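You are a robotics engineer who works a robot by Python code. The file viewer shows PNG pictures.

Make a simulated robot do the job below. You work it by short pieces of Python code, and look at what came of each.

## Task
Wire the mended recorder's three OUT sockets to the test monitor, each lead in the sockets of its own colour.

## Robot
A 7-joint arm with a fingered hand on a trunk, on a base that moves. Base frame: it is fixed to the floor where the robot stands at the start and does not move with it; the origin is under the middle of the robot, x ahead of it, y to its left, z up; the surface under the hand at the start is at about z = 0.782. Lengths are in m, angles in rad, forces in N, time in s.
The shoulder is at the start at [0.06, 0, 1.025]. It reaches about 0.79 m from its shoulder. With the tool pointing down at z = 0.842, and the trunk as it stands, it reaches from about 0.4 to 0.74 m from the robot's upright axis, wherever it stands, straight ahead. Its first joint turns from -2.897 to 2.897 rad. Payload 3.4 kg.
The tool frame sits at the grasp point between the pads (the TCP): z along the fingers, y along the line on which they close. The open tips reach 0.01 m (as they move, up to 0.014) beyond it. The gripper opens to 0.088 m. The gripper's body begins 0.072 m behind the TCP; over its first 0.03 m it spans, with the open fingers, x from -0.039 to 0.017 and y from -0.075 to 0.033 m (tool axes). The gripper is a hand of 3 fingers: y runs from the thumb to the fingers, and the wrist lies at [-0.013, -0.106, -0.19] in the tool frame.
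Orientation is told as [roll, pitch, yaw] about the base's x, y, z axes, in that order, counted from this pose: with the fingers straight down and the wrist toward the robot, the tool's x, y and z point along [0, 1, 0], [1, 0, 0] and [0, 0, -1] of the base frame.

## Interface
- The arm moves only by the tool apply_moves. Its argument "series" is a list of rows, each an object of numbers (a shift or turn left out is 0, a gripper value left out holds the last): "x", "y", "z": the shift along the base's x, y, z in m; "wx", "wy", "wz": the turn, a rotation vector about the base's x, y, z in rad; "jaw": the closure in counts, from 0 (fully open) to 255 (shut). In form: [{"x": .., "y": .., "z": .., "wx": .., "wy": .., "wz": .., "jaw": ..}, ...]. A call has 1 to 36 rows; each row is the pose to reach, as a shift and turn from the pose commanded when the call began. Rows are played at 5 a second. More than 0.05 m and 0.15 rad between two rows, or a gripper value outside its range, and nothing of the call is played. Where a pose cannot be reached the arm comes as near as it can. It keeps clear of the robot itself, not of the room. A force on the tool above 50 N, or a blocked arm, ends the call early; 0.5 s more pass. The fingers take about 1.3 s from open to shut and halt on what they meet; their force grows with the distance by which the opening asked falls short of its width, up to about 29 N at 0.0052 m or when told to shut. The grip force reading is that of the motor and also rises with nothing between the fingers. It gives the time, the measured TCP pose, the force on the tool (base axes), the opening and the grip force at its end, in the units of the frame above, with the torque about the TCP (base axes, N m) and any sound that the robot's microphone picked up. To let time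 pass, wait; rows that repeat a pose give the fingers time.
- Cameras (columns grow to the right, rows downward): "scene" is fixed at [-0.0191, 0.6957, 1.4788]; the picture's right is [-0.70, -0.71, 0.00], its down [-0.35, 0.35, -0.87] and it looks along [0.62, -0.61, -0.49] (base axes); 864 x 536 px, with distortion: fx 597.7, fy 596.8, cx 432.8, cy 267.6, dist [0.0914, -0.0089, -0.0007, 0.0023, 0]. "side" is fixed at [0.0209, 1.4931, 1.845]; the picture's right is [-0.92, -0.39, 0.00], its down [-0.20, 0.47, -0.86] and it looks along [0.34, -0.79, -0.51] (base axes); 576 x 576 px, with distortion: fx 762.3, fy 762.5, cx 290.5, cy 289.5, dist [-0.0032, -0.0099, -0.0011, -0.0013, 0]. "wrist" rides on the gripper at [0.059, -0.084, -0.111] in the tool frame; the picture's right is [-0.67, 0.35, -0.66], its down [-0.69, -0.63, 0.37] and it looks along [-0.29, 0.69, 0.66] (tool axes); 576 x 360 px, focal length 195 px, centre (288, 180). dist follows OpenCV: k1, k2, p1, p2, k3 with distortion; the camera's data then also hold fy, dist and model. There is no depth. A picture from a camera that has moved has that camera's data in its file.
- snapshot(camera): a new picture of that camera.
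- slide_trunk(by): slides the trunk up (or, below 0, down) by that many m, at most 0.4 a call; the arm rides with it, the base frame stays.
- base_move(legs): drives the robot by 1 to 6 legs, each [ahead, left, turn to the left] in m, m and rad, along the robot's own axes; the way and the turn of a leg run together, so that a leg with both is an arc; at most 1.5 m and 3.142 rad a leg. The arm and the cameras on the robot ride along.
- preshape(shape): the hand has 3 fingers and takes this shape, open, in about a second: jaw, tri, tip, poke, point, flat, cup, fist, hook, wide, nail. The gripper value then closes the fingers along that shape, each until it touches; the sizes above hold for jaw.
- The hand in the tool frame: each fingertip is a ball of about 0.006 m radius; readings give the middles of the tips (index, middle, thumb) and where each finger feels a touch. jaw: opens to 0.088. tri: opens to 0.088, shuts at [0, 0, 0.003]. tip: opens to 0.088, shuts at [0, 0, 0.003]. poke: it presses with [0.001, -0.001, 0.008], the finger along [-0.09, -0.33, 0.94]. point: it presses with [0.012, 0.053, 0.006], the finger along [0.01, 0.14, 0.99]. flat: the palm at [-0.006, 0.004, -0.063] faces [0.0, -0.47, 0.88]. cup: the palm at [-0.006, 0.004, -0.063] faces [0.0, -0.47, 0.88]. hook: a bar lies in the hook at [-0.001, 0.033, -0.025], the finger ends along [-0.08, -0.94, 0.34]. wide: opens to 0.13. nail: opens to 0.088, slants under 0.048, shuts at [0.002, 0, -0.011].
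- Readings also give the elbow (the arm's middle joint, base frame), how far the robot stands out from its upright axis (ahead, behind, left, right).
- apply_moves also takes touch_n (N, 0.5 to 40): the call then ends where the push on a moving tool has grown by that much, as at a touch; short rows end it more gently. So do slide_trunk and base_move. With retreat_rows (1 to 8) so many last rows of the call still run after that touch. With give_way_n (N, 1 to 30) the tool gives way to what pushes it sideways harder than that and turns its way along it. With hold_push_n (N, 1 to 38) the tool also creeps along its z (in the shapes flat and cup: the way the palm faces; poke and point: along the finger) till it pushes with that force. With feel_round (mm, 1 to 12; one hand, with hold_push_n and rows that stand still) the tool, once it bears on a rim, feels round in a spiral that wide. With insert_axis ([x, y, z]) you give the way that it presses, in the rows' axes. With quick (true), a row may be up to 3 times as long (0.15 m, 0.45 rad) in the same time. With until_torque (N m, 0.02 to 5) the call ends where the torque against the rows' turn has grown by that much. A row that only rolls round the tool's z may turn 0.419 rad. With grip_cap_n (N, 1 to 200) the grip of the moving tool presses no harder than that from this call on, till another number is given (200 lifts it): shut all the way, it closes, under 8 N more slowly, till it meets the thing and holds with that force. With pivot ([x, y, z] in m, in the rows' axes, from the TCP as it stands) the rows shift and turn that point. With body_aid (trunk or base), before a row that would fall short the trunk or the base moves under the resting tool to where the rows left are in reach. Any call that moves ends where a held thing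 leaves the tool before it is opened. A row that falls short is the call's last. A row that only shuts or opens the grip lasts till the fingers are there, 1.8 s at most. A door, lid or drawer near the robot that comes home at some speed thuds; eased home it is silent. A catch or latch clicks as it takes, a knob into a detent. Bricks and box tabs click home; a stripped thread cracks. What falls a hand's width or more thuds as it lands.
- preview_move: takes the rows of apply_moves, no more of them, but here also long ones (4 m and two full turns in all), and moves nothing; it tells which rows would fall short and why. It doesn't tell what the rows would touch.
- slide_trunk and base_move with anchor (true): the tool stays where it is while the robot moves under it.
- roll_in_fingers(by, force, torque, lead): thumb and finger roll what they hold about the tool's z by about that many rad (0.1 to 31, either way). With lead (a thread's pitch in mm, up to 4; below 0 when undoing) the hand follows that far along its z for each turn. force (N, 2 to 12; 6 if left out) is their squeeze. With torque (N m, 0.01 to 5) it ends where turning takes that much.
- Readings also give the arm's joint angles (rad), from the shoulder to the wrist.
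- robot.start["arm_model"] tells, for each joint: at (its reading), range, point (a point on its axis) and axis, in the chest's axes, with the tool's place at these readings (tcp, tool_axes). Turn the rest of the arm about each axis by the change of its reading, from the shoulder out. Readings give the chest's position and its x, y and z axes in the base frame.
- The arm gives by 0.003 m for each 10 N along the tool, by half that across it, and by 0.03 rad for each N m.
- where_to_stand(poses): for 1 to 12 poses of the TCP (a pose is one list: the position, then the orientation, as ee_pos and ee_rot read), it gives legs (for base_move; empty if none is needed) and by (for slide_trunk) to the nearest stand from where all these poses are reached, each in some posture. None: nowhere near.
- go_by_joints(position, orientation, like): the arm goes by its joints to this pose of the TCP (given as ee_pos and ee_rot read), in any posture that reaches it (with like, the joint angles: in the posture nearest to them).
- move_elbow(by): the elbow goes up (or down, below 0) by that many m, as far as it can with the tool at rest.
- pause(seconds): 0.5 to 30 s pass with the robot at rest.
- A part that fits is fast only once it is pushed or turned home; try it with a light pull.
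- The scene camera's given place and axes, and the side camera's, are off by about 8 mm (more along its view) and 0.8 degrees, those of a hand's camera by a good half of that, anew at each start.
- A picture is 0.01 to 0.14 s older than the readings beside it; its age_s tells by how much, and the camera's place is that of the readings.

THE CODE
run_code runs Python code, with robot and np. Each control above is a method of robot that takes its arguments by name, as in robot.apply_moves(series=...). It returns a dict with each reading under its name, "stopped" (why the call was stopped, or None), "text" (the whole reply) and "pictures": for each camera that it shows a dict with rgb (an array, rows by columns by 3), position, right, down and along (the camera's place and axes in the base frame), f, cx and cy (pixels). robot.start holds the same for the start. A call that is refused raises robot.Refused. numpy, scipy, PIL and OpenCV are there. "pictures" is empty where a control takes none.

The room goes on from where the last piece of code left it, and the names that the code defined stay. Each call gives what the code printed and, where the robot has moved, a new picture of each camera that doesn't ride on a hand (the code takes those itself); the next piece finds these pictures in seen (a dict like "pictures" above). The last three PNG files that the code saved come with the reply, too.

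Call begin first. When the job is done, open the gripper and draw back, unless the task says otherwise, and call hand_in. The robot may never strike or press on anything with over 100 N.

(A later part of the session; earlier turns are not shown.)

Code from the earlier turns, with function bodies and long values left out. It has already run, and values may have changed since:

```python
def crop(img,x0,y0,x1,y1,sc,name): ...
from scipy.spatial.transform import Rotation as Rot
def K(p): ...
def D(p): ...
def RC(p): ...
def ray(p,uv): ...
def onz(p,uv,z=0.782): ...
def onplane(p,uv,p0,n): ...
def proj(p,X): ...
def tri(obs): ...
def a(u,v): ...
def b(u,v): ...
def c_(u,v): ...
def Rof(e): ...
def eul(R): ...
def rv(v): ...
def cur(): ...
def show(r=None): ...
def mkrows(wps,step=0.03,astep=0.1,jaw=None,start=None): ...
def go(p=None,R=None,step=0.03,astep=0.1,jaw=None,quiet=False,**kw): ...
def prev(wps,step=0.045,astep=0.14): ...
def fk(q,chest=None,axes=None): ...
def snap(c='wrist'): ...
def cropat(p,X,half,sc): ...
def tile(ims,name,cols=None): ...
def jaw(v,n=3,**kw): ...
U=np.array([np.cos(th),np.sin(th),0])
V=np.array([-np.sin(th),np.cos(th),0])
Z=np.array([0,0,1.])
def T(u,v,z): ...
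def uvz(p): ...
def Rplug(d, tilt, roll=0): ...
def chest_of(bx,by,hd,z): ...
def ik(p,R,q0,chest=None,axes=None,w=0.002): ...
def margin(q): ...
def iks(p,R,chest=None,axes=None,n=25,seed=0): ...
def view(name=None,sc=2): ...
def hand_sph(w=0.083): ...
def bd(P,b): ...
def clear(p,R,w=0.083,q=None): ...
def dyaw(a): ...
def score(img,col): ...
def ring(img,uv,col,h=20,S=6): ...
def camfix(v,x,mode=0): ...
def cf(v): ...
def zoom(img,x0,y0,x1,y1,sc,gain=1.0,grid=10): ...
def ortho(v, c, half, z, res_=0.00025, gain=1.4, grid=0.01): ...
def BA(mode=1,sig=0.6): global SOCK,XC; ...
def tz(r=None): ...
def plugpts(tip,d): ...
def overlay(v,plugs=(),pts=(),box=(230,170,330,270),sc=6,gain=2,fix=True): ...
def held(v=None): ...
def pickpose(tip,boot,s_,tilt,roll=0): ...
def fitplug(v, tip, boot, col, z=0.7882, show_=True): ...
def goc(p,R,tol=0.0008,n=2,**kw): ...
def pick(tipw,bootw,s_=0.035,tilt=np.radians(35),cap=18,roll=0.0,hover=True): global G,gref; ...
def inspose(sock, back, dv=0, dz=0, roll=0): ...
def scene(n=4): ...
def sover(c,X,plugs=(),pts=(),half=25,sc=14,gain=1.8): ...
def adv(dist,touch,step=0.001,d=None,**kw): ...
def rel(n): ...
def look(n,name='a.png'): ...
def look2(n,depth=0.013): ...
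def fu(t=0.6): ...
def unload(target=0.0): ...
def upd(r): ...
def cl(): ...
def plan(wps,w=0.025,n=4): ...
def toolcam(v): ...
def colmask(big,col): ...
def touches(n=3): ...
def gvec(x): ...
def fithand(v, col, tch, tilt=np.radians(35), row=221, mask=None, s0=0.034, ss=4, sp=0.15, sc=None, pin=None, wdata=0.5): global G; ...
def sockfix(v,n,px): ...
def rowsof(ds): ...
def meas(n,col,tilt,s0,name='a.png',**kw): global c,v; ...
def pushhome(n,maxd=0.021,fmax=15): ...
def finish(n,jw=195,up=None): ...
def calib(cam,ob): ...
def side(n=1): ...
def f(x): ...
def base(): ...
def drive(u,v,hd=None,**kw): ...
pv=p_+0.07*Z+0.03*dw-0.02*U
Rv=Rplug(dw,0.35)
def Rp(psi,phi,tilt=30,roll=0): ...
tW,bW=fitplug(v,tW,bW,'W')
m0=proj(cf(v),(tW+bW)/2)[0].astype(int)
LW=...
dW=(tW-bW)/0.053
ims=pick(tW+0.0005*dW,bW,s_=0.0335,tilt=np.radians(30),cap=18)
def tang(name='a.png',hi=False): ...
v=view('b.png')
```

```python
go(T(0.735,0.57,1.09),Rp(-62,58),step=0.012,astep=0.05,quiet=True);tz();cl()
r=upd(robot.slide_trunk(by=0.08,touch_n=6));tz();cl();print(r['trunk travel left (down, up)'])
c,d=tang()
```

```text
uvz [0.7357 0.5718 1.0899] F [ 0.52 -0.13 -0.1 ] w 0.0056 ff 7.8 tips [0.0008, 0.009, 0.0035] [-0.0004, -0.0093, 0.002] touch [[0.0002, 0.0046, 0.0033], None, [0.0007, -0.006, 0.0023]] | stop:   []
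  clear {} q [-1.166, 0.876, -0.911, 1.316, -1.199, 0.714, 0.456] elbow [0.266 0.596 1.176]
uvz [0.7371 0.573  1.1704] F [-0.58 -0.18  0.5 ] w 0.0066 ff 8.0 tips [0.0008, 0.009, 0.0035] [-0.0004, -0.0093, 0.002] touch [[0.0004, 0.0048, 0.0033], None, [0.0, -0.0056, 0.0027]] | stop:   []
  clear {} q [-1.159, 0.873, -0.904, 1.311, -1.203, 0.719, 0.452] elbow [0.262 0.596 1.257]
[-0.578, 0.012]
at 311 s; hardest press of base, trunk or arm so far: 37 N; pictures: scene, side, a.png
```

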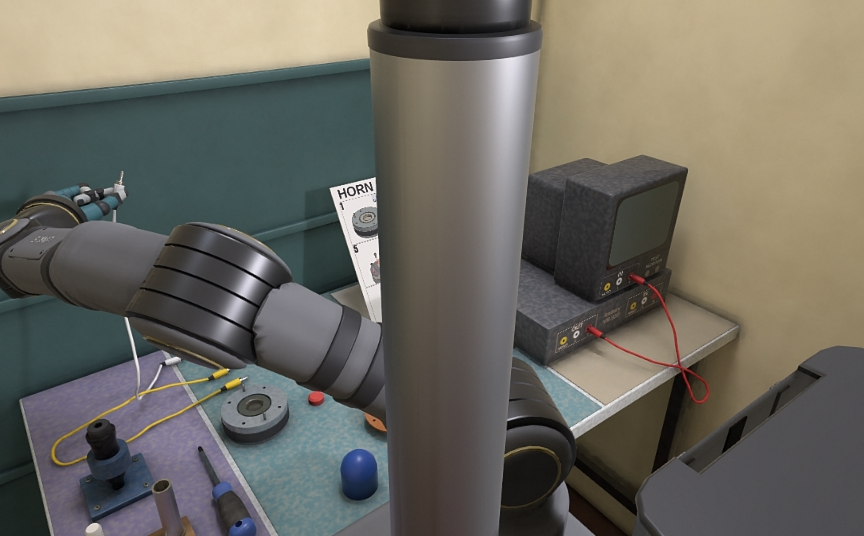

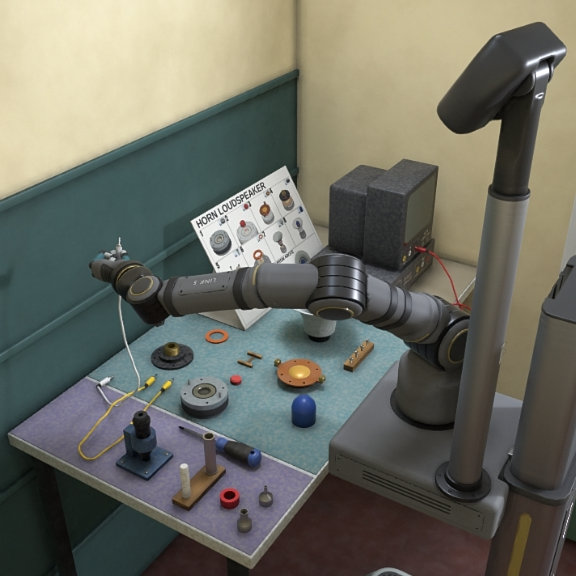

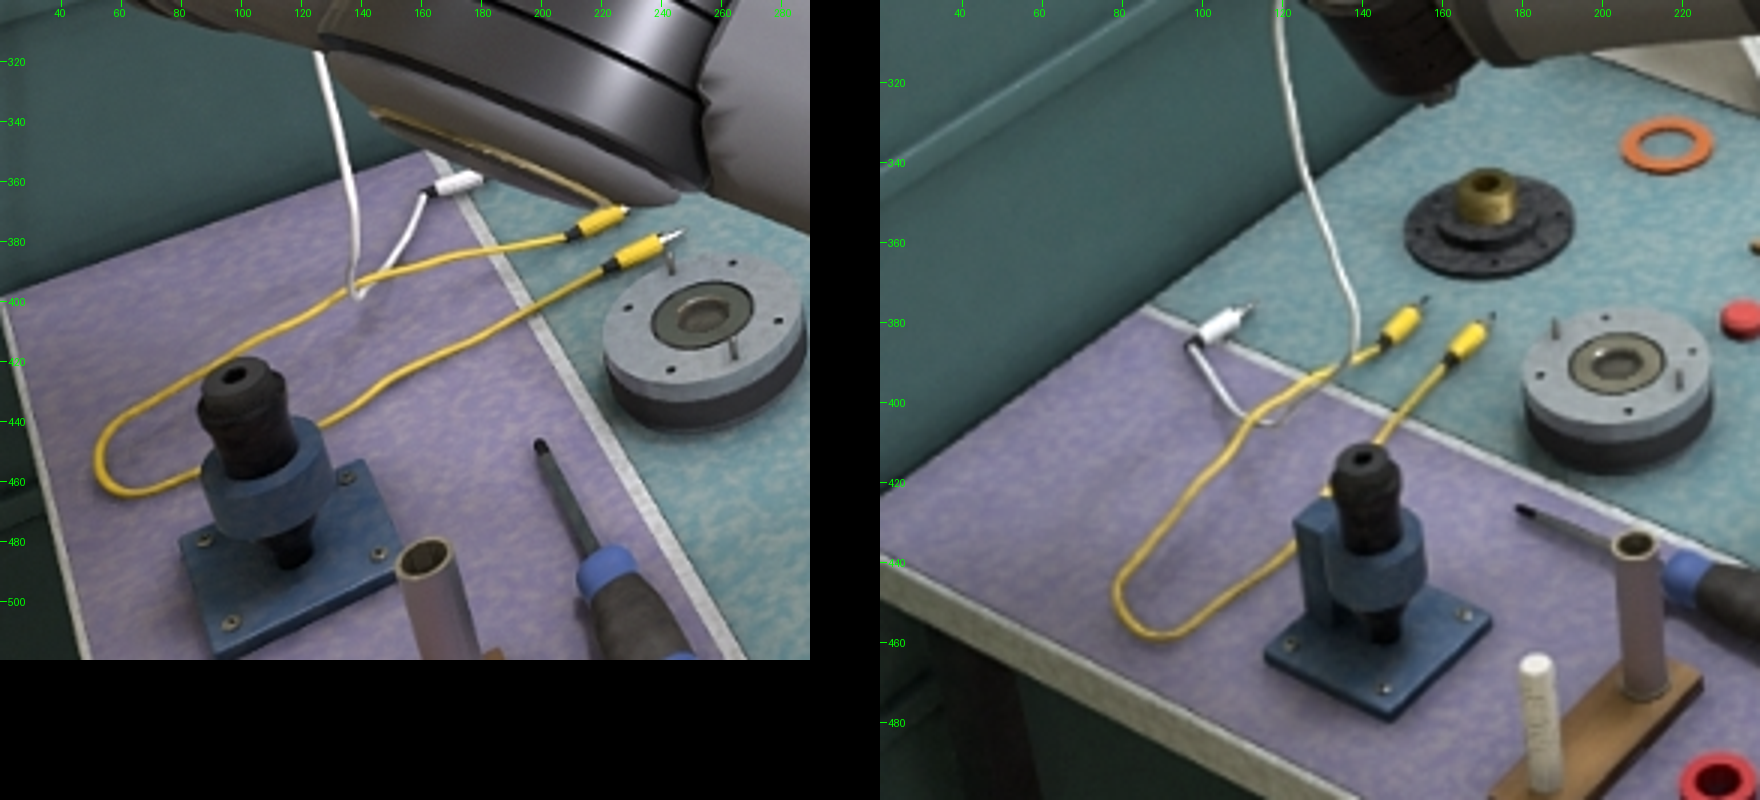

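```python
plan([(T(0.74,0.57,1.24),Rp(-62,65)),(T(0.74,0.57,1.30),Rp(-60,68)),(T(0.74,0.56,1.42),Rp(-55,70)),(T(0.70,0.52,1.50),Rp(-55,70))])
go(T(0.74,0.57,1.24),Rp(-62,65),step=0.008,astep=0.04,quiet=True);tz();cl()
c,d=tang('b.png')
go(T(0.74,0.57,1.30),Rp(-60,68),step=0.008,astep=0.04,quiet=True);tz();cl()
c,d=tang()
```

```text
plan q [-1.15  0.82 -0.94  1.23 -1.23  0.74  0.3 ] err 0.0 margin 1.19 elbow [0.26 0.59 1.26]
  plan q [-1.13  0.75 -0.95  1.16 -1.24  0.71  0.16] err 0.0 margin 1.12 elbow [0.26 0.57 1.28]
  plan q [-0.95  0.62 -0.8   0.86 -1.07  0.66 -0.29] err 0.0 margin 0.83 elbow [0.27 0.54 1.3 ]
  plan q [-0.91  0.45 -0.73  0.79 -0.97  0.7  -0.58] err 0.0 margin 0.76 elbow [0.26 0.51 1.33]
  plan clear {}
uvz [0.7393 0.5685 1.2395] F [1.56 0.42 0.  ] w 0.0051 ff 8.2 tips [0.0008, 0.009, 0.0035] [-0.0011, -0.0097, 0.0031] touch [[0.0001, 0.0054, 0.0034], None, [0.0005, -0.0062, 0.0029]] | stop:   []
  clear {} q [-1.15, 0.82, -0.939, 1.237, -1.246, 0.733, 0.312] elbow [0.265 0.587 1.265]
uvz [0.7396 0.571  1.3003] F [ 0.71 -0.    0.4 ] w 0.0046 ff 7.9 tips [0.0008, 0.009, 0.0035] [-0.0001, -0.01, 0.0037] touch [[0.0009, 0.0046, 0.0032], None, [0.0008, -0.0058, 0.0023]] | stop:   []
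  clear {} q [-1.127, 0.749, -0.934, 1.152, -1.246, 0.717, 0.159] elbow [0.26  0.573 1.283]
at 316 s; hardest press of base, trunk or arm so far: 37 N; pictures: scene, side, b.png, a.png
```

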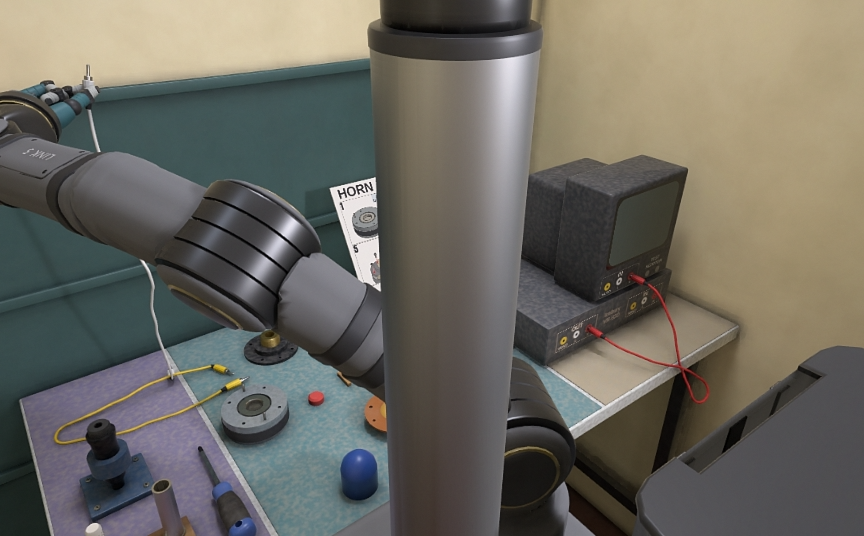

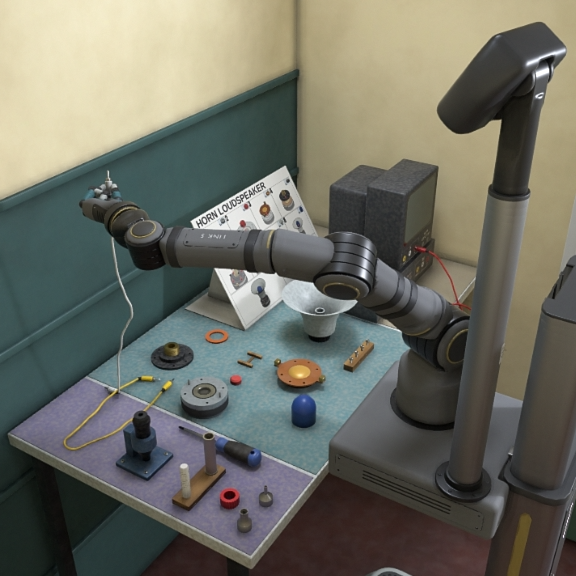

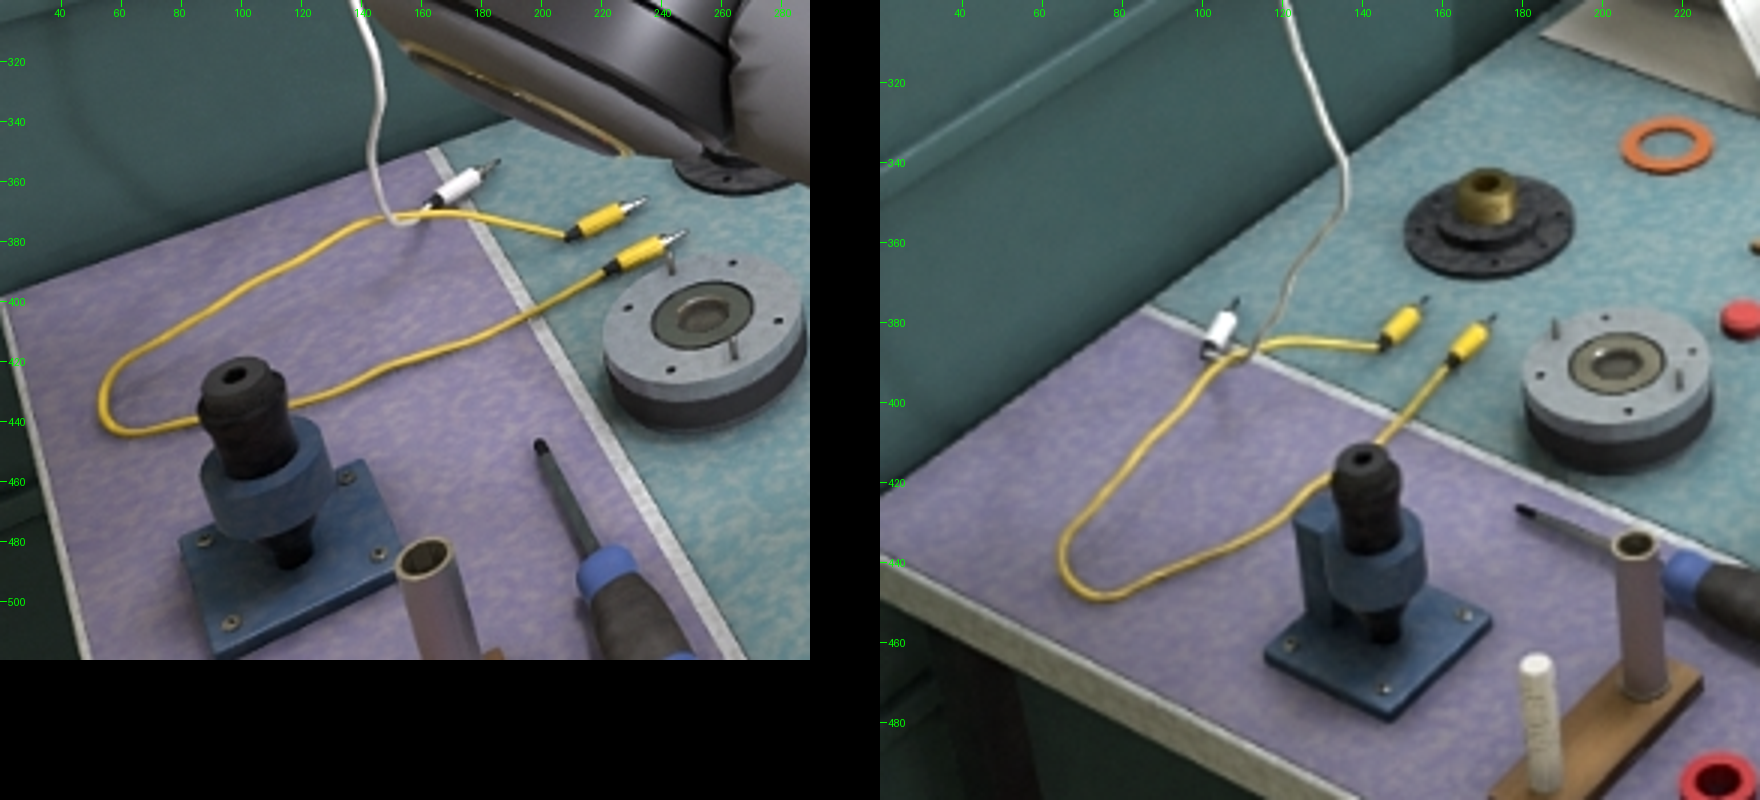

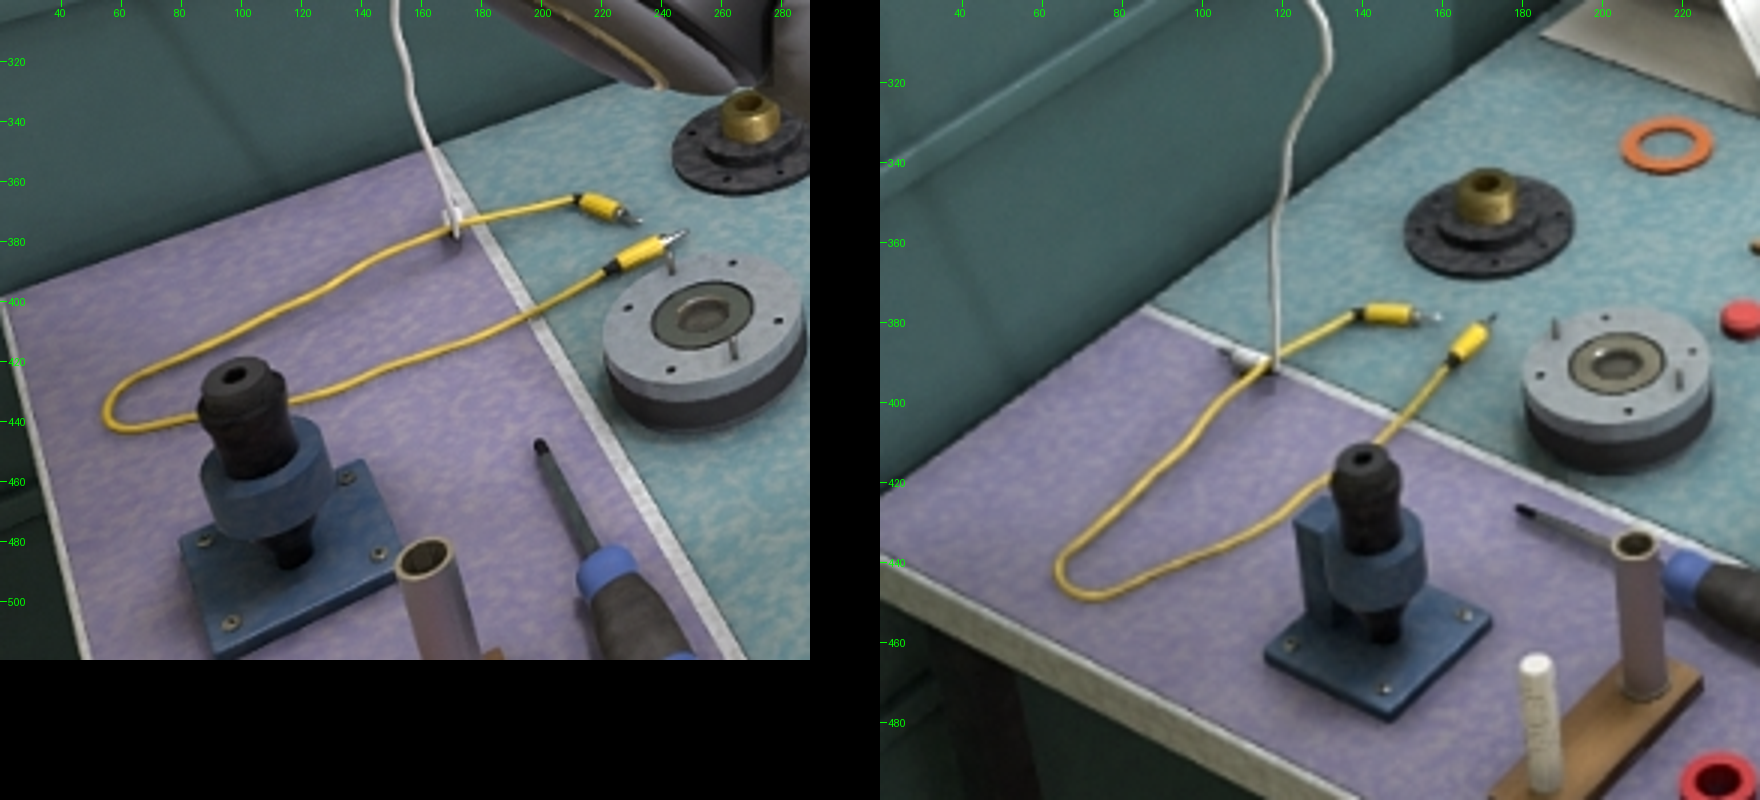

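```python
go(T(0.74,0.57,1.335),Rp(-59,69),step=0.004,astep=0.04,quiet=True);tz()
c,d=tang('b.png')
go(T(0.74,0.565,1.385),Rp(-57,70),step=0.004,astep=0.04,quiet=True);tz();cl()
c,d=tang()
```

```text
uvz [0.7401 0.5695 1.3355] F [ 0.5   0.07 -0.6 ] w 0.0046 ff 8.4 tips [0.0008, 0.009, 0.0035] [-0.0001, -0.01, 0.0037] touch [[0.0012, 0.0048, 0.0035], None, [0.0002, -0.0059, 0.0029]] | stop:   []
uvz [0.7382 0.564  1.3849] F [-0.75 -0.41 -1.  ] w 0.0046 ff 8.2 tips [0.0008, 0.009, 0.0035] [-0.0001, -0.01, 0.0037] touch [[0.0011, 0.0043, 0.0027], None, [-0.0005, -0.0063, 0.0028]] | stop:   []
  clear {} q [-1.037, 0.648, -0.864, 0.986, -1.169, 0.677, -0.115] elbow [0.263 0.546 1.297]
at 323 s; hardest press of base, trunk or arm so far: 37 N; pictures: scene, side, b.png, a.png
```

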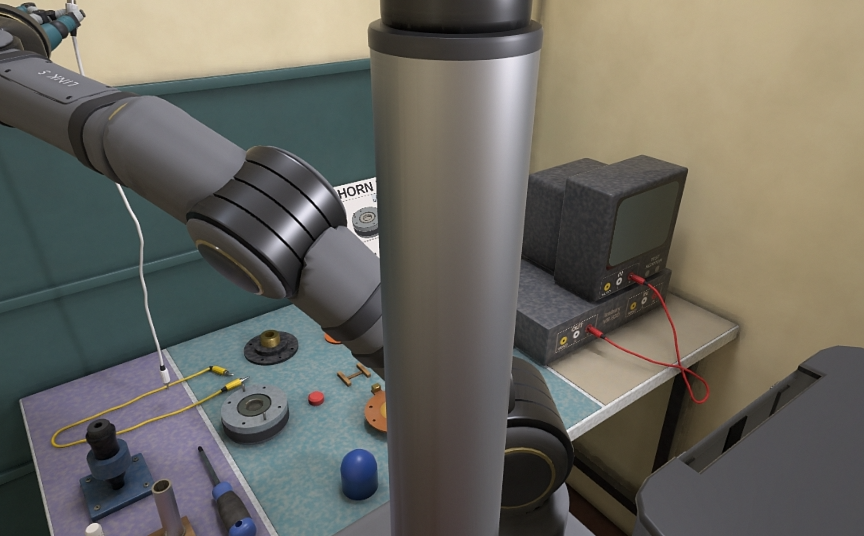

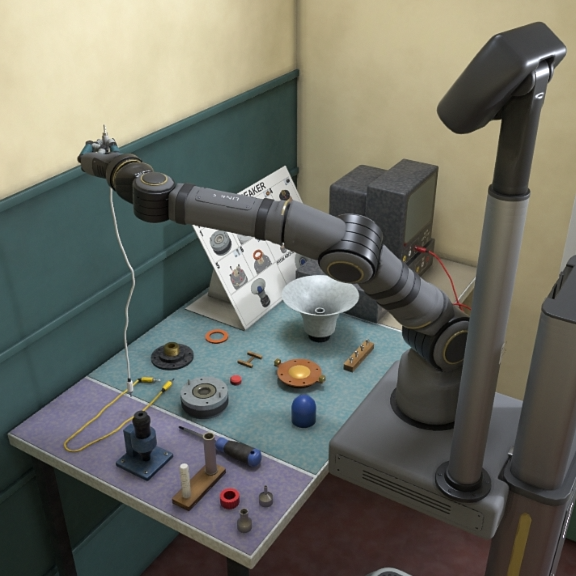

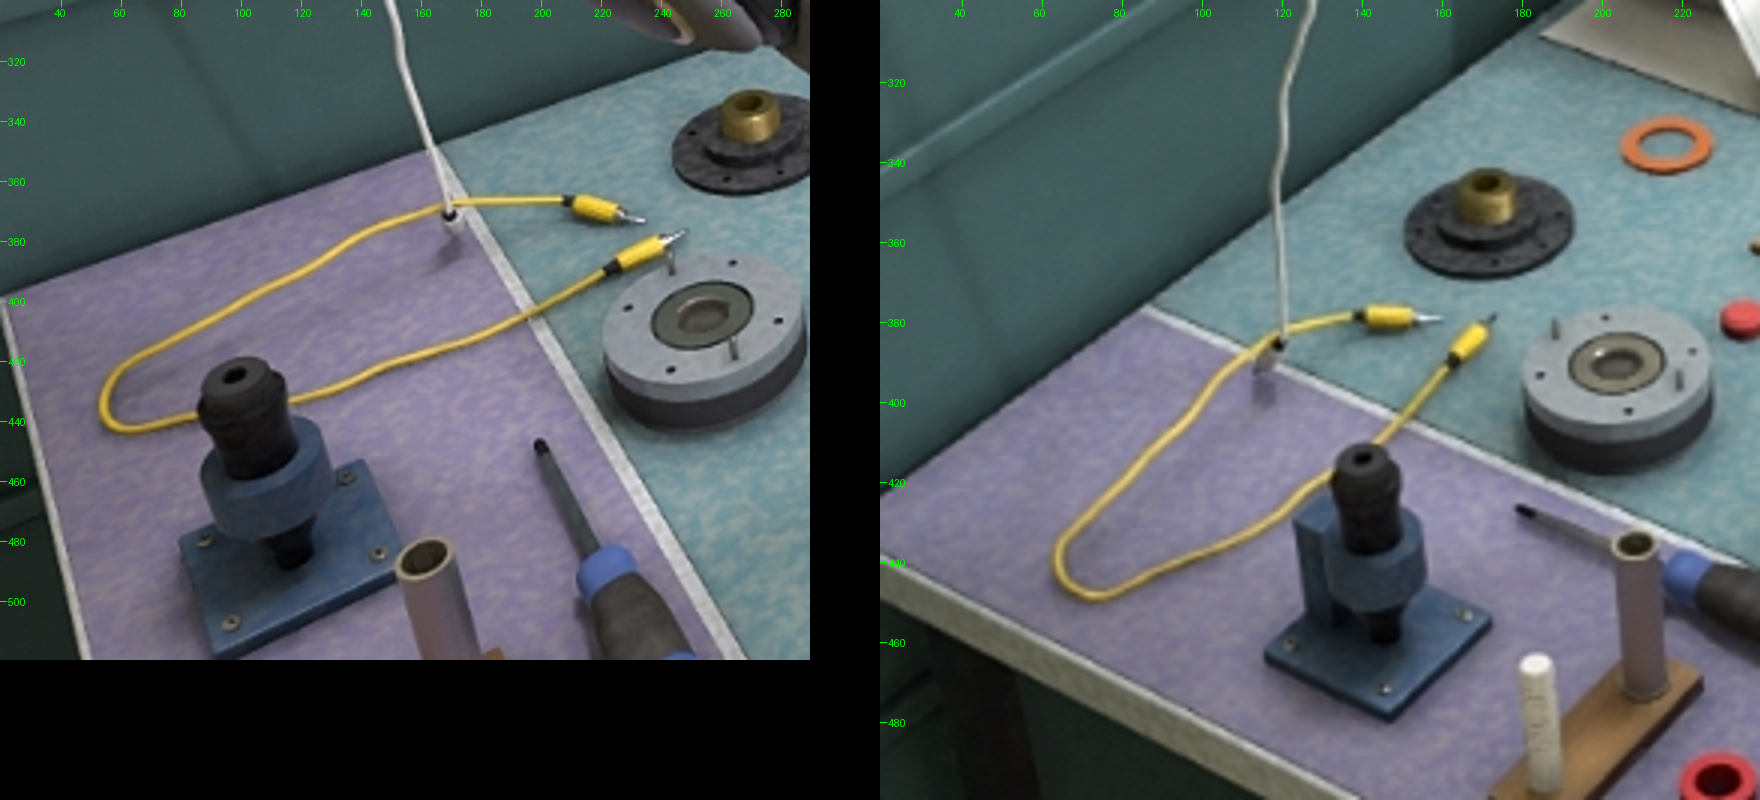

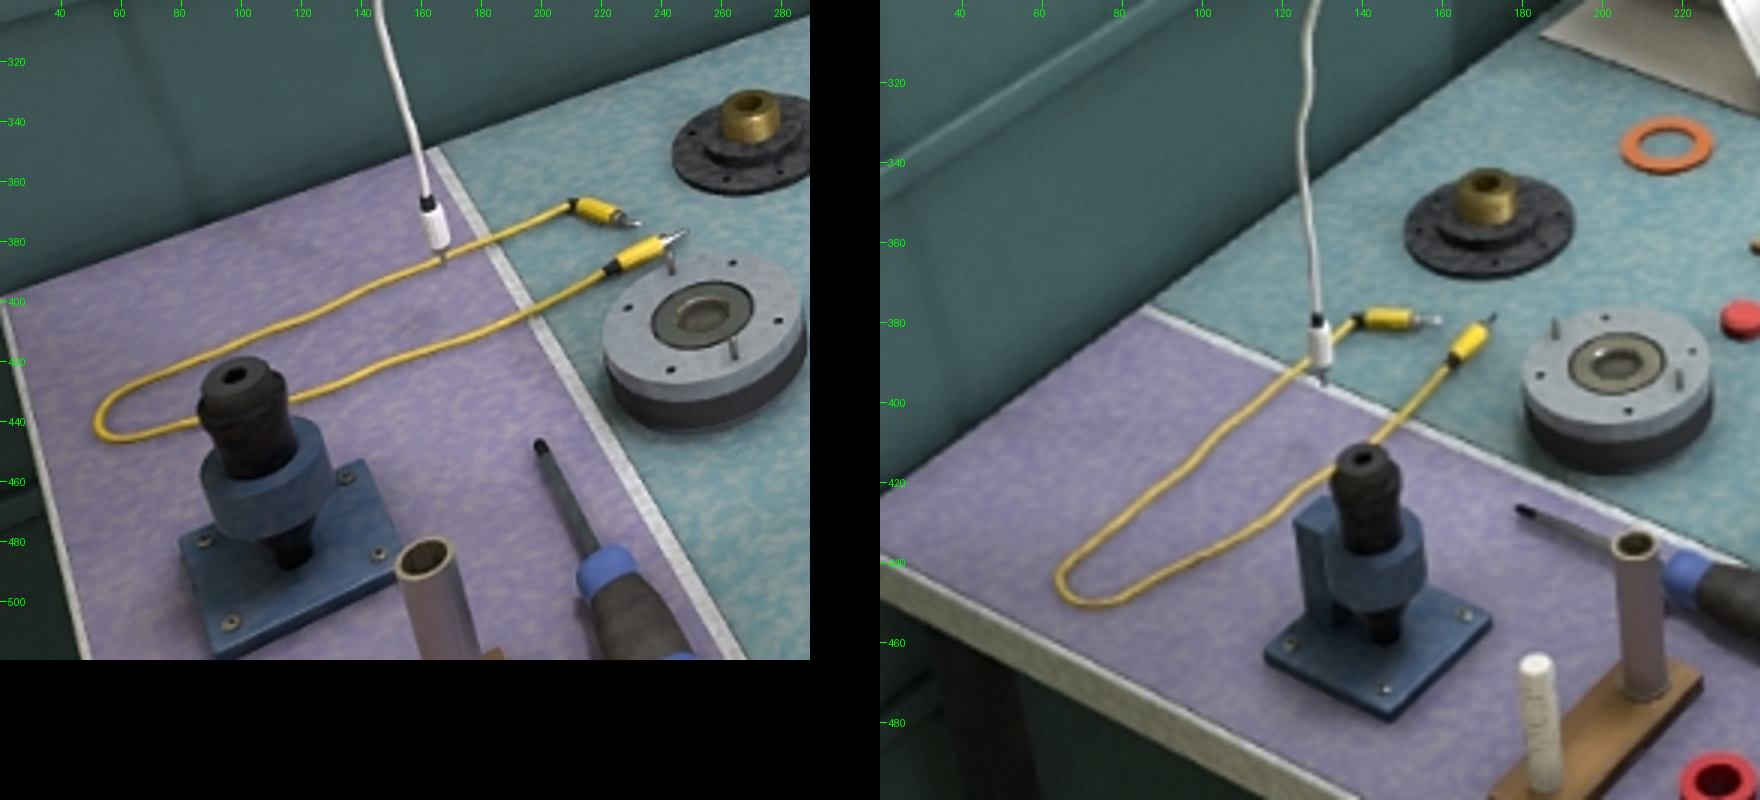

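```python
X,e=tri([(c,(167.5,387.5)),(d,(130.3,396))]);print(uvz(X),e,uvz(X-cur()[0]))
W=[(T(0.71,0.53,1.47),Rp(-55,70)),(T(0.55,0.42,1.48),Rp(-65,70)),(T(0.45,0.33,1.48),Rp(-75,70))]
plan(W)
def smooth(p1,R1=None,n=30,**kw):
    p0,Ra=cur();R1=Ra if R1 is None else R1;w=Rot.from_matrix(R1@Ra.T).as_rotvec();rows=[]
    for i in range(1,n+1):
        t=0.5-0.5*np.cos(np.pi*i/n);rows.append(dict(zip(['x','y','z','wx','wy','wz'],map(float,np.r_[(p1-p0)*t,w*t]))))
    r=upd(robot.apply_moves(series=rows,**kw));return r
smooth(*W[0],n=14);tz();cl()
smooth(*W[1],n=22);tz();cl()
```

```text
[0.7545 0.5676 0.8227] [array([-0. , -0.2]), array([0., 0.])] [ 0.0163  0.0036 -0.5622]
  plan q [-0.98  0.46 -0.79  0.9  -1.06  0.67 -0.43] err 0.0 margin 0.87 elbow [0.25 0.51 1.32]
  plan q [-1.22 -0.33 -0.48  1.64 -1.79  1.19 -0.29] err 0.0 margin 0.82 elbow [0.15 0.35 1.36]
  plan q [-0.84 -0.64 -0.18  1.89 -1.74  1.29 -0.39] err 0.0 margin 0.68 elbow [0.07 0.31 1.33]
  plan clear {}
uvz [0.7115 0.5308 1.4689] F [ 0.82  0.62 -0.6 ] w 0.0046 ff 8.8 tips [0.0008, 0.009, 0.0035] [-0.0001, -0.01, 0.0037] touch [[0.0012, 0.0054, 0.003], None, [0.0002, -0.0062, 0.0038]] | stop:   []
  clear {} q [-0.969, 0.473, -0.773, 0.894, -1.058, 0.667, -0.433] elbow [0.252 0.513 1.325]
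uvz [0.5506 0.4189 1.479 ] F [-0.21  0.78 -0.6 ] w 0.0071 ff 8.1 tips [0.0008, 0.009, 0.0035] [0.001, -0.0088, 0.0018] touch [[0.0009, 0.0057, 0.0031], None, [0.0, -0.0047, 0.0029]] | stop:   []
  clear {} q [-1.445, -0.377, -0.623, 1.653, -1.871, 1.262, -0.295] elbow [0.162 0.341 1.358]
at 334 s; hardest press of base, trunk or arm so far: 37 N; pictures: scene, side
```

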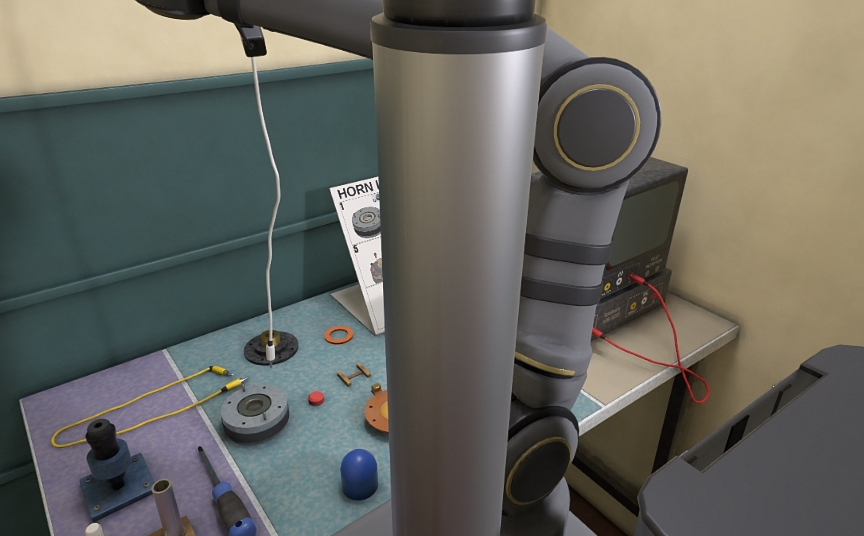

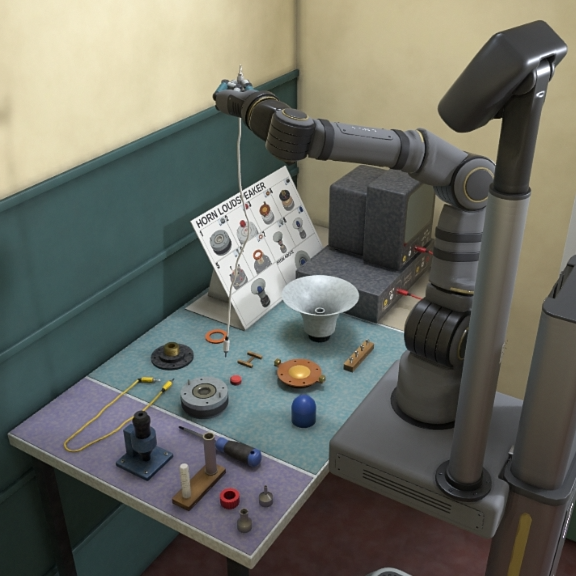

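```python
drive(-0.05,0.40,touch_n=10);tz()
smooth(T(0.375,0.39,1.49),n=8);cl()
drive(-0.045,0.12,touch_n=10);tz();cl()
upd(robot.pause(seconds=2));
```

```text
base [-0.046  0.409] -0.141 chest [-0.05   0.407  1.106] stop None
uvz [0.4079 0.4165 1.4806] F [-0.14  0.99  0.  ] w 0.0065 ff 8.2 tips [0.0008, 0.009, 0.0035] [0.0002, -0.0103, 0.0018] touch [[-0.0001, 0.0069, 0.0035], None, [-0.0005, -0.005, 0.0037]] | stop:   []
  clear {} q [-1.391, -0.525, -0.497, 1.738, -1.897, 1.325, -0.375] elbow [0.009 0.302 1.346]
  base [-0.048  0.117] -0.146 chest [-0.05   0.118  1.105] stop None
uvz [0.3738 0.1008 1.4885] F [ 0.33 -0.16 -0.5 ] w 0.0067 ff 8.1 tips [0.0008, 0.009, 0.0035] [0.0002, -0.0103, 0.0018] touch [[0.0001, 0.0059, 0.003], None, [-0.0005, -0.0057, 0.0033]] | stop:   []
  clear {} q [-1.391, -0.525, -0.497, 1.737, -1.897, 1.325, -0.375] elbow [0.009 0.011 1.349]
at 351 s; hardest press of base, trunk or arm so far: 37 N; pictures: scene, side
```

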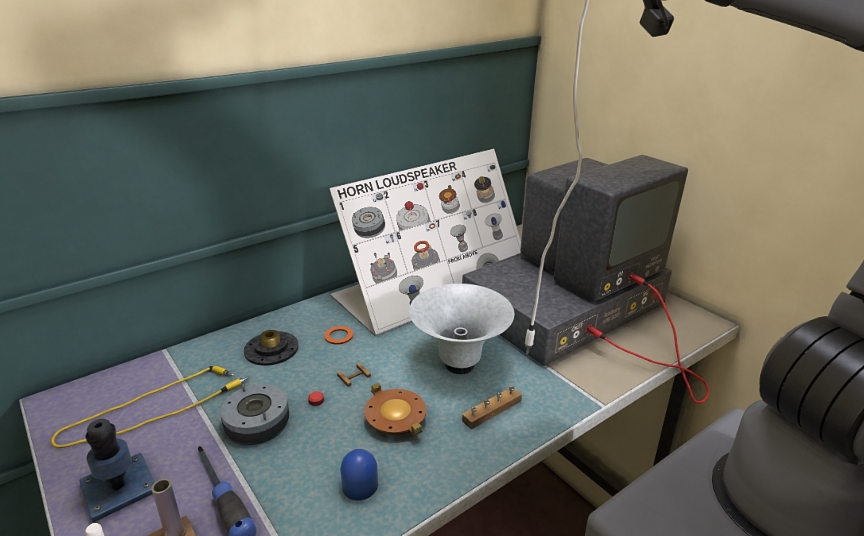

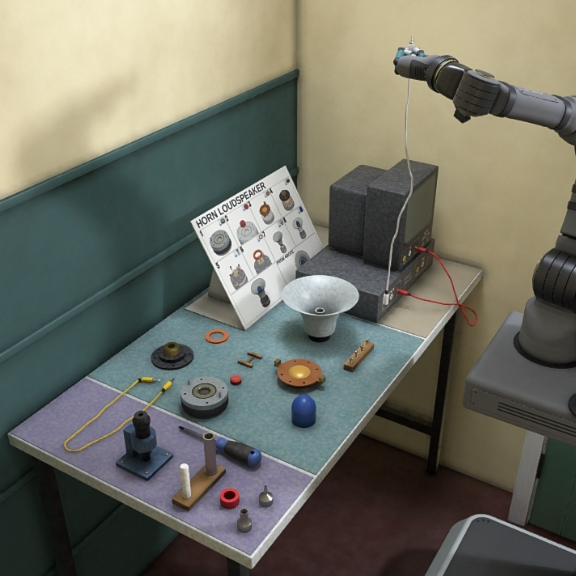

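```python
c=scene(1);d=side()
tile([zoom(c['rgb'],505,310,555,370,10,1.1),zoom(d['rgb'],365,275,415,335,10,1.1)],'a.png')
X,e=tri([(c,(528,354)),(d,(386,311))]);print(uvz(X),e,uvz(X-cur()[0]))
W=[(T(0.40,0.02,1.40),Rp(-70,70)),(T(0.40,0.02,1.345),Rp(-65,70)),(T(0.36,0.06,1.29),Rp(-60,70)),(T(0.30,0.13,1.20),Rp(-50,65)),(T(0.28,0.10,1.05),Rp(-30,50)),(T(0.30,0.0,0.95),Rp(-10,30)),(T(0.36,-0.07,0.87),Rp(0,10,30,-0.2)),(T(0.42,-0.077,0.83),Rp(0,0,30,-0.3))]
plan(W)
```

```text
[0.3616 0.1461 0.9371] [array([-0. , -0.3]), array([-0. ,  0.1])] [-0.0123  0.0455 -0.5514]
  plan q [-1.   -0.56 -0.53  2.05 -1.99  1.1  -0.05] err 0.0 margin 0.52 elbow [-0.04  0.01  1.34]
  plan q [-0.78 -0.58 -0.45  2.27 -2.1   0.96  0.19] err 0.0 margin 0.3 elbow [-0.06  0.02  1.34]
  plan q [-0.65 -0.69 -0.23  2.55 -2.11  0.99  0.35] err 0.0003 margin 0.02 elbow [-0.1   0.03  1.33]
  plan q [ 0.11 -0.82  0.73  2.57 -1.42  0.65  0.43] err 0.0641 margin 0.0 elbow [-0.16  0.16  1.3 ]
  plan q [-0.8  -1.42 -1.59  2.57 -0.13  0.2  -2.81] err 0.1562 margin 0.0 elbow [-0.14 -0.09  1.14]
  plan q [-0.68 -1.33 -1.81  2.57 -0.32  0.44 -2.73] err 0.0015 margin 0.0 elbow [-0.17 -0.07  1.16]
  plan q [-1.3  -1.17 -1.99  2.07 -0.47  0.55 -2.44] err 0.0001 margin 0.3 elbow [-0.03 -0.13  1.19]
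  plan q [-1.71 -1.17 -2.14  1.78 -0.59  0.58 -2.18] err 0.0 margin 0.3 elbow [ 0.07 -0.12  1.19]
  plan clear {'table': (0.034, 0), 'rec': (0.019, 0), 'mon': (0.041, 3)}
at 354 s; hardest press of base, trunk or arm so far: 37 N; pictures: a.png
```

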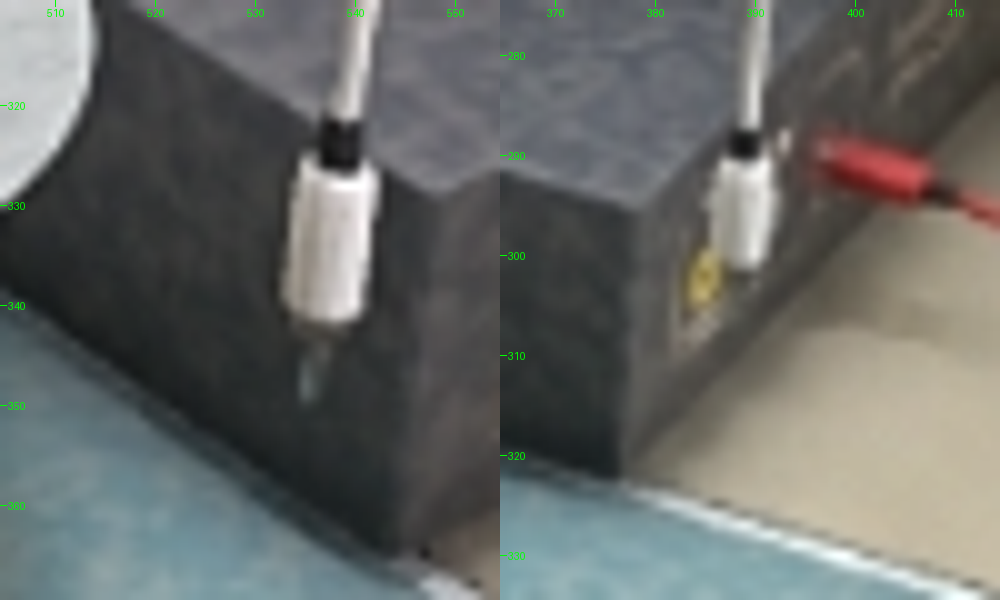

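```python
smooth(T(0.395,0.01,1.49),n=16);tz();cl()
r=upd(robot.slide_trunk(by=-0.08,touch_n=6));tz()
drive(-0.15,0.12,anchor=True);tz();cl()
upd(robot.pause(seconds=15))
ims=[]
for i in range(4):
    c=scene(1);d=side();ims+=[zoom(c['rgb'],500,300,600,400,4,1.1,20),zoom(d['rgb'],350,260,450,360,4,1.1,20)];upd(robot.pause(seconds=0.5))
tile(ims,'a.png',4)
W=[(T(0.40,0.02,1.345),Rp(-65,70)),(T(0.36,0.06,1.29),Rp(-60,70)),(T(0.30,0.12,1.20),Rp(-50,65)),(T(0.28,0.09,1.05),Rp(-30,50)),(T(0.30,0.0,0.95),Rp(-10,30)),(T(0.36,-0.07,0.87),Rp(0,10,30,-0.2)),(T(0.42,-0.077,0.83),Rp(0,0,30,-0.3))]
plan(W)
```

```text
uvz [0.3962 0.0091 1.4891] F [0.07 0.21 0.1 ] w 0.007 ff 7.9 tips [0.0008, 0.009, 0.0035] [0.0002, -0.0103, 0.0018] touch [[0.0009, 0.0047, 0.0032], None, [-0.0002, -0.0057, 0.0022]] | stop:   []
  clear {} q [-1.319, -0.681, -0.609, 1.752, -1.946, 1.127, -0.456] elbow [-0.006 -0.026  1.327]
uvz [0.3949 0.009  1.4096] F [-0.25  1.07 -0.1 ] w 0.0069 ff 8.5 tips [0.0008, 0.009, 0.0035] [0.0002, -0.0103, 0.0018] touch [[0.0011, 0.0054, 0.0032], None, [0.0014, -0.0062, 0.003]] | stop:   []
  base [-0.149  0.117] -0.148 chest [-0.153  0.12   1.025] stop None
uvz [0.3934 0.0069 1.4097] F [-0.51  0.03 -0.5 ] w 0.0066 ff 8.0 tips [0.0008, 0.009, 0.0035] [0.0005, -0.0097, 0.0012] touch [[0.0008, 0.0054, 0.003], None, [0.0014, -0.0056, 0.0039]] | stop:   []
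  clear {} q [-1.656, -0.386, -1.182, 1.419, -1.881, 0.86, -0.361] elbow [-0.056  0.037  1.272]
  plan q [-1.38 -0.27 -1.07  1.67 -1.97  0.79 -0.02] err 0.0 margin 0.89 elbow [-0.07  0.06  1.28]
  plan q [-1.12 -0.42 -0.72  2.02 -2.12  0.91  0.16] err 0.0 margin 0.55 elbow [-0.11  0.04  1.27]
  plan q [-0.98 -0.59 -0.44  2.43 -2.14  0.97  0.38] err 0.0001 margin 0.13 elbow [-0.15  0.01  1.26]
  plan q [-1.14 -0.99 -1.05  2.57 -2.41  0.46  0.23] err 0.0511 margin 0.0 elbow [-0.15 -0.08  1.18]
  plan q [-1.14 -0.64 -1.75  2.32 -2.11 -0.57 -0.29] err 0.0 margin 0.25 elbow [-0.13 -0.04  1.23]
  plan q [-1.91 -0.72 -2.41  1.72 -2.69 -0.73  0.3 ] err 0.0001 margin 0.16 elbow [-0.01 -0.05  1.2 ]
  plan q [-2.2  -0.88 -2.57  1.44 -2.86 -0.74  0.54] err 0.0247 margin 0.0 elbow [ 0.05 -0.05  1.17]
  plan clear {'table': (0.034, 0), 'rec': (0.019, 0), 'mon': (0.041, 3)}
at 383 s; hardest press of base, trunk or arm so far: 37 N; pictures: scene, side, a.png
```

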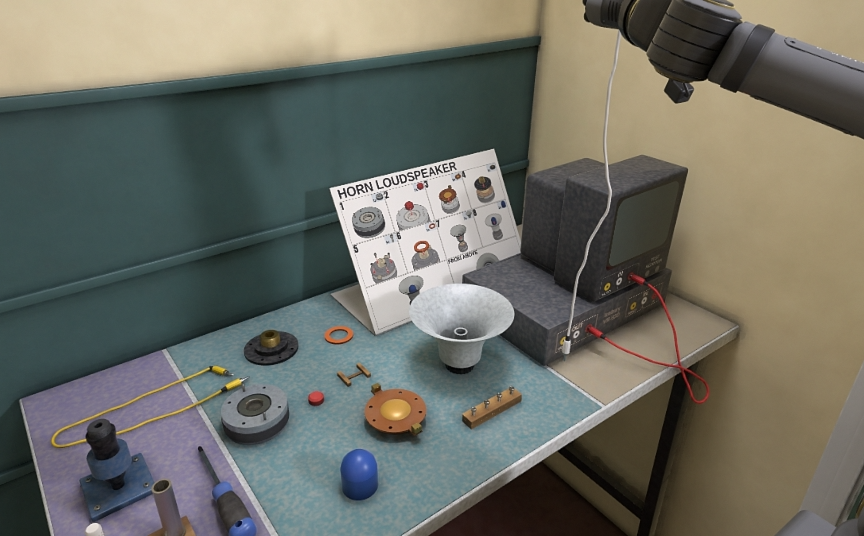

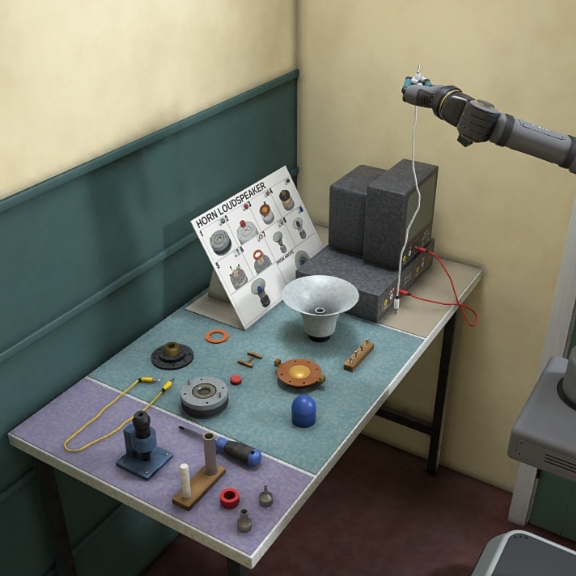

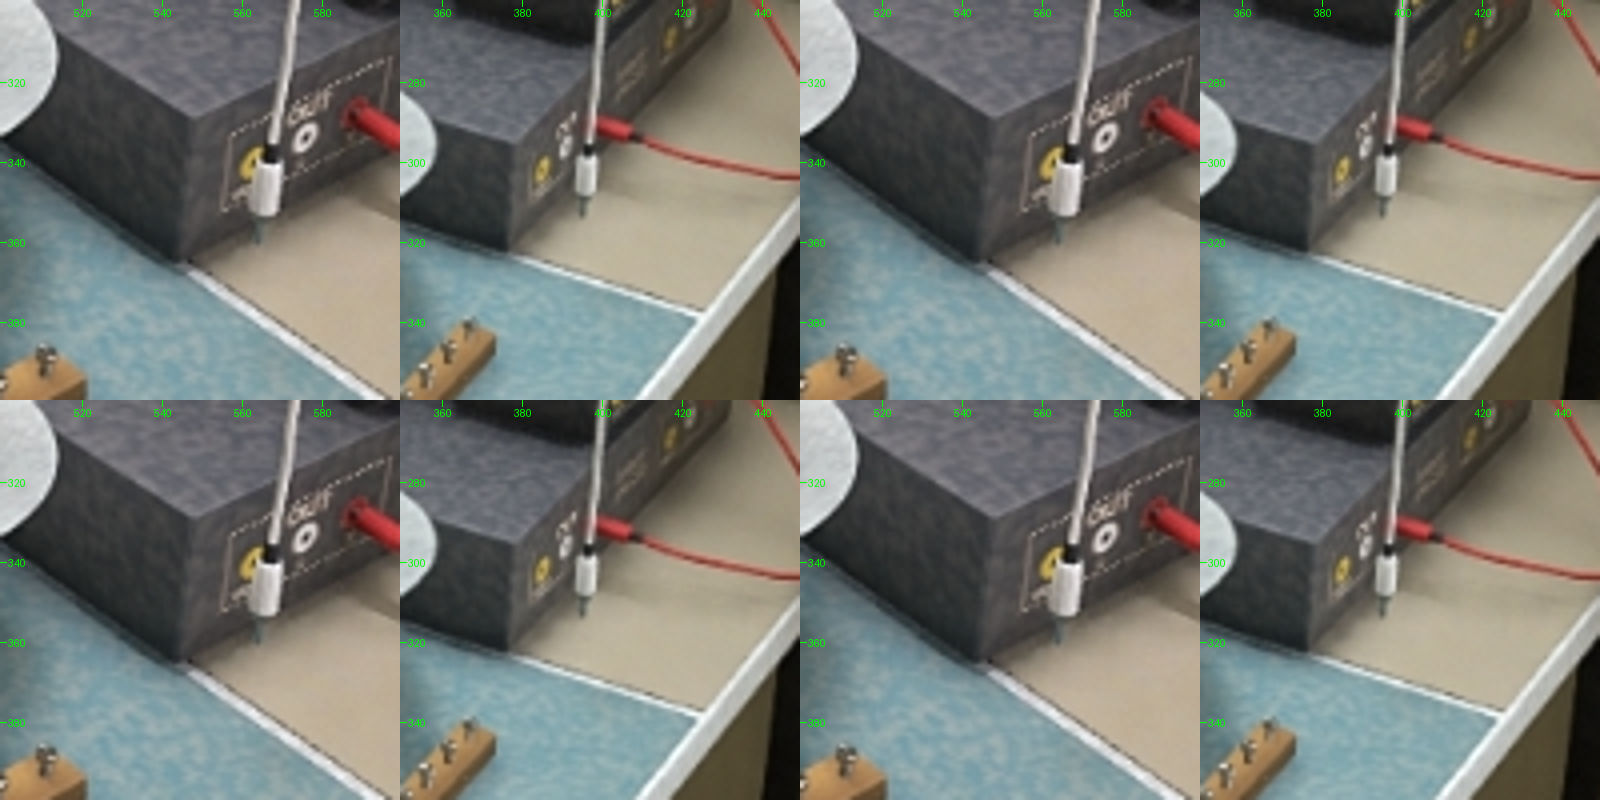

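```python
X,e=tri([(c,(564,360.3)),(d,(395,313.5))]);print(uvz(X),e,uvz(X-cur()[0]))
W=[(T(0.41,-0.01,1.345),Rp(-72,70)),(T(0.37,0.04,1.29),Rp(-72,70)),(T(0.315,0.11,1.20),Rp(-72,65)),(T(0.295,0.09,1.05),Rp(-72,50)),(T(0.31,0.03,0.94),Rp(-65,20)),(T(0.34,-0.02,0.90),Rp(-35,8,30,-0.1)),(T(0.37,-0.07,0.87),Rp(0,3,30,-0.2)),(T(0.42,-0.077,0.83),Rp(0,0,30,-0.3))]
plan(W)
```

```text
[0.3916 0.0214 0.8494] [array([-0. , -0.6]), array([0.1, 0.3])] [-0.0018  0.0144 -0.5603]
  plan q [-1.47 -0.02 -1.39  1.56 -1.8   0.68  0.05] err 0.0 margin 1.0 elbow [-0.06  0.12  1.29]
  plan q [-1.27 -0.24 -0.91  1.88 -2.02  1.04  0.16] err 0.0 margin 0.69 elbow [-0.08  0.07  1.28]
  plan q [-1.18 -0.23 -0.6   2.17 -1.91  1.31  0.38] err 0.0 margin 0.4 elbow [-0.09  0.08  1.29]
  plan q [-1.08 -0.11 -0.6   2.44 -1.87  1.17  0.89] err 0.0001 margin 0.13 elbow [-0.08  0.11  1.29]
  plan q [-1.01 -0.09 -1.04  2.49 -2.33  0.46  1.39] err 0.0002 margin 0.08 elbow [-0.07  0.1   1.29]
  plan q [-1.71 -0.42 -2.09  2.16 -2.21 -0.2   0.52] err 0.0001 margin 0.4 elbow [-0.05  0.    1.26]
  plan q [-2.04 -0.75 -2.48  1.58 -2.81 -0.83  0.51] err 0.0002 margin 0.05 elbow [ 0.02 -0.05  1.2 ]
  plan q [-2.2  -0.88 -2.57  1.44 -2.86 -0.74  0.54] err 0.0247 margin 0.0 elbow [ 0.05 -0.05  1.17]
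  plan clear {'rec': (0.019, 0), 'table': (0.034, 0), 'mon': (0.041, 3)}
at 383 s; hardest press of base, trunk or arm so far: 37 N; pictures: none, as the robot has not moved
```

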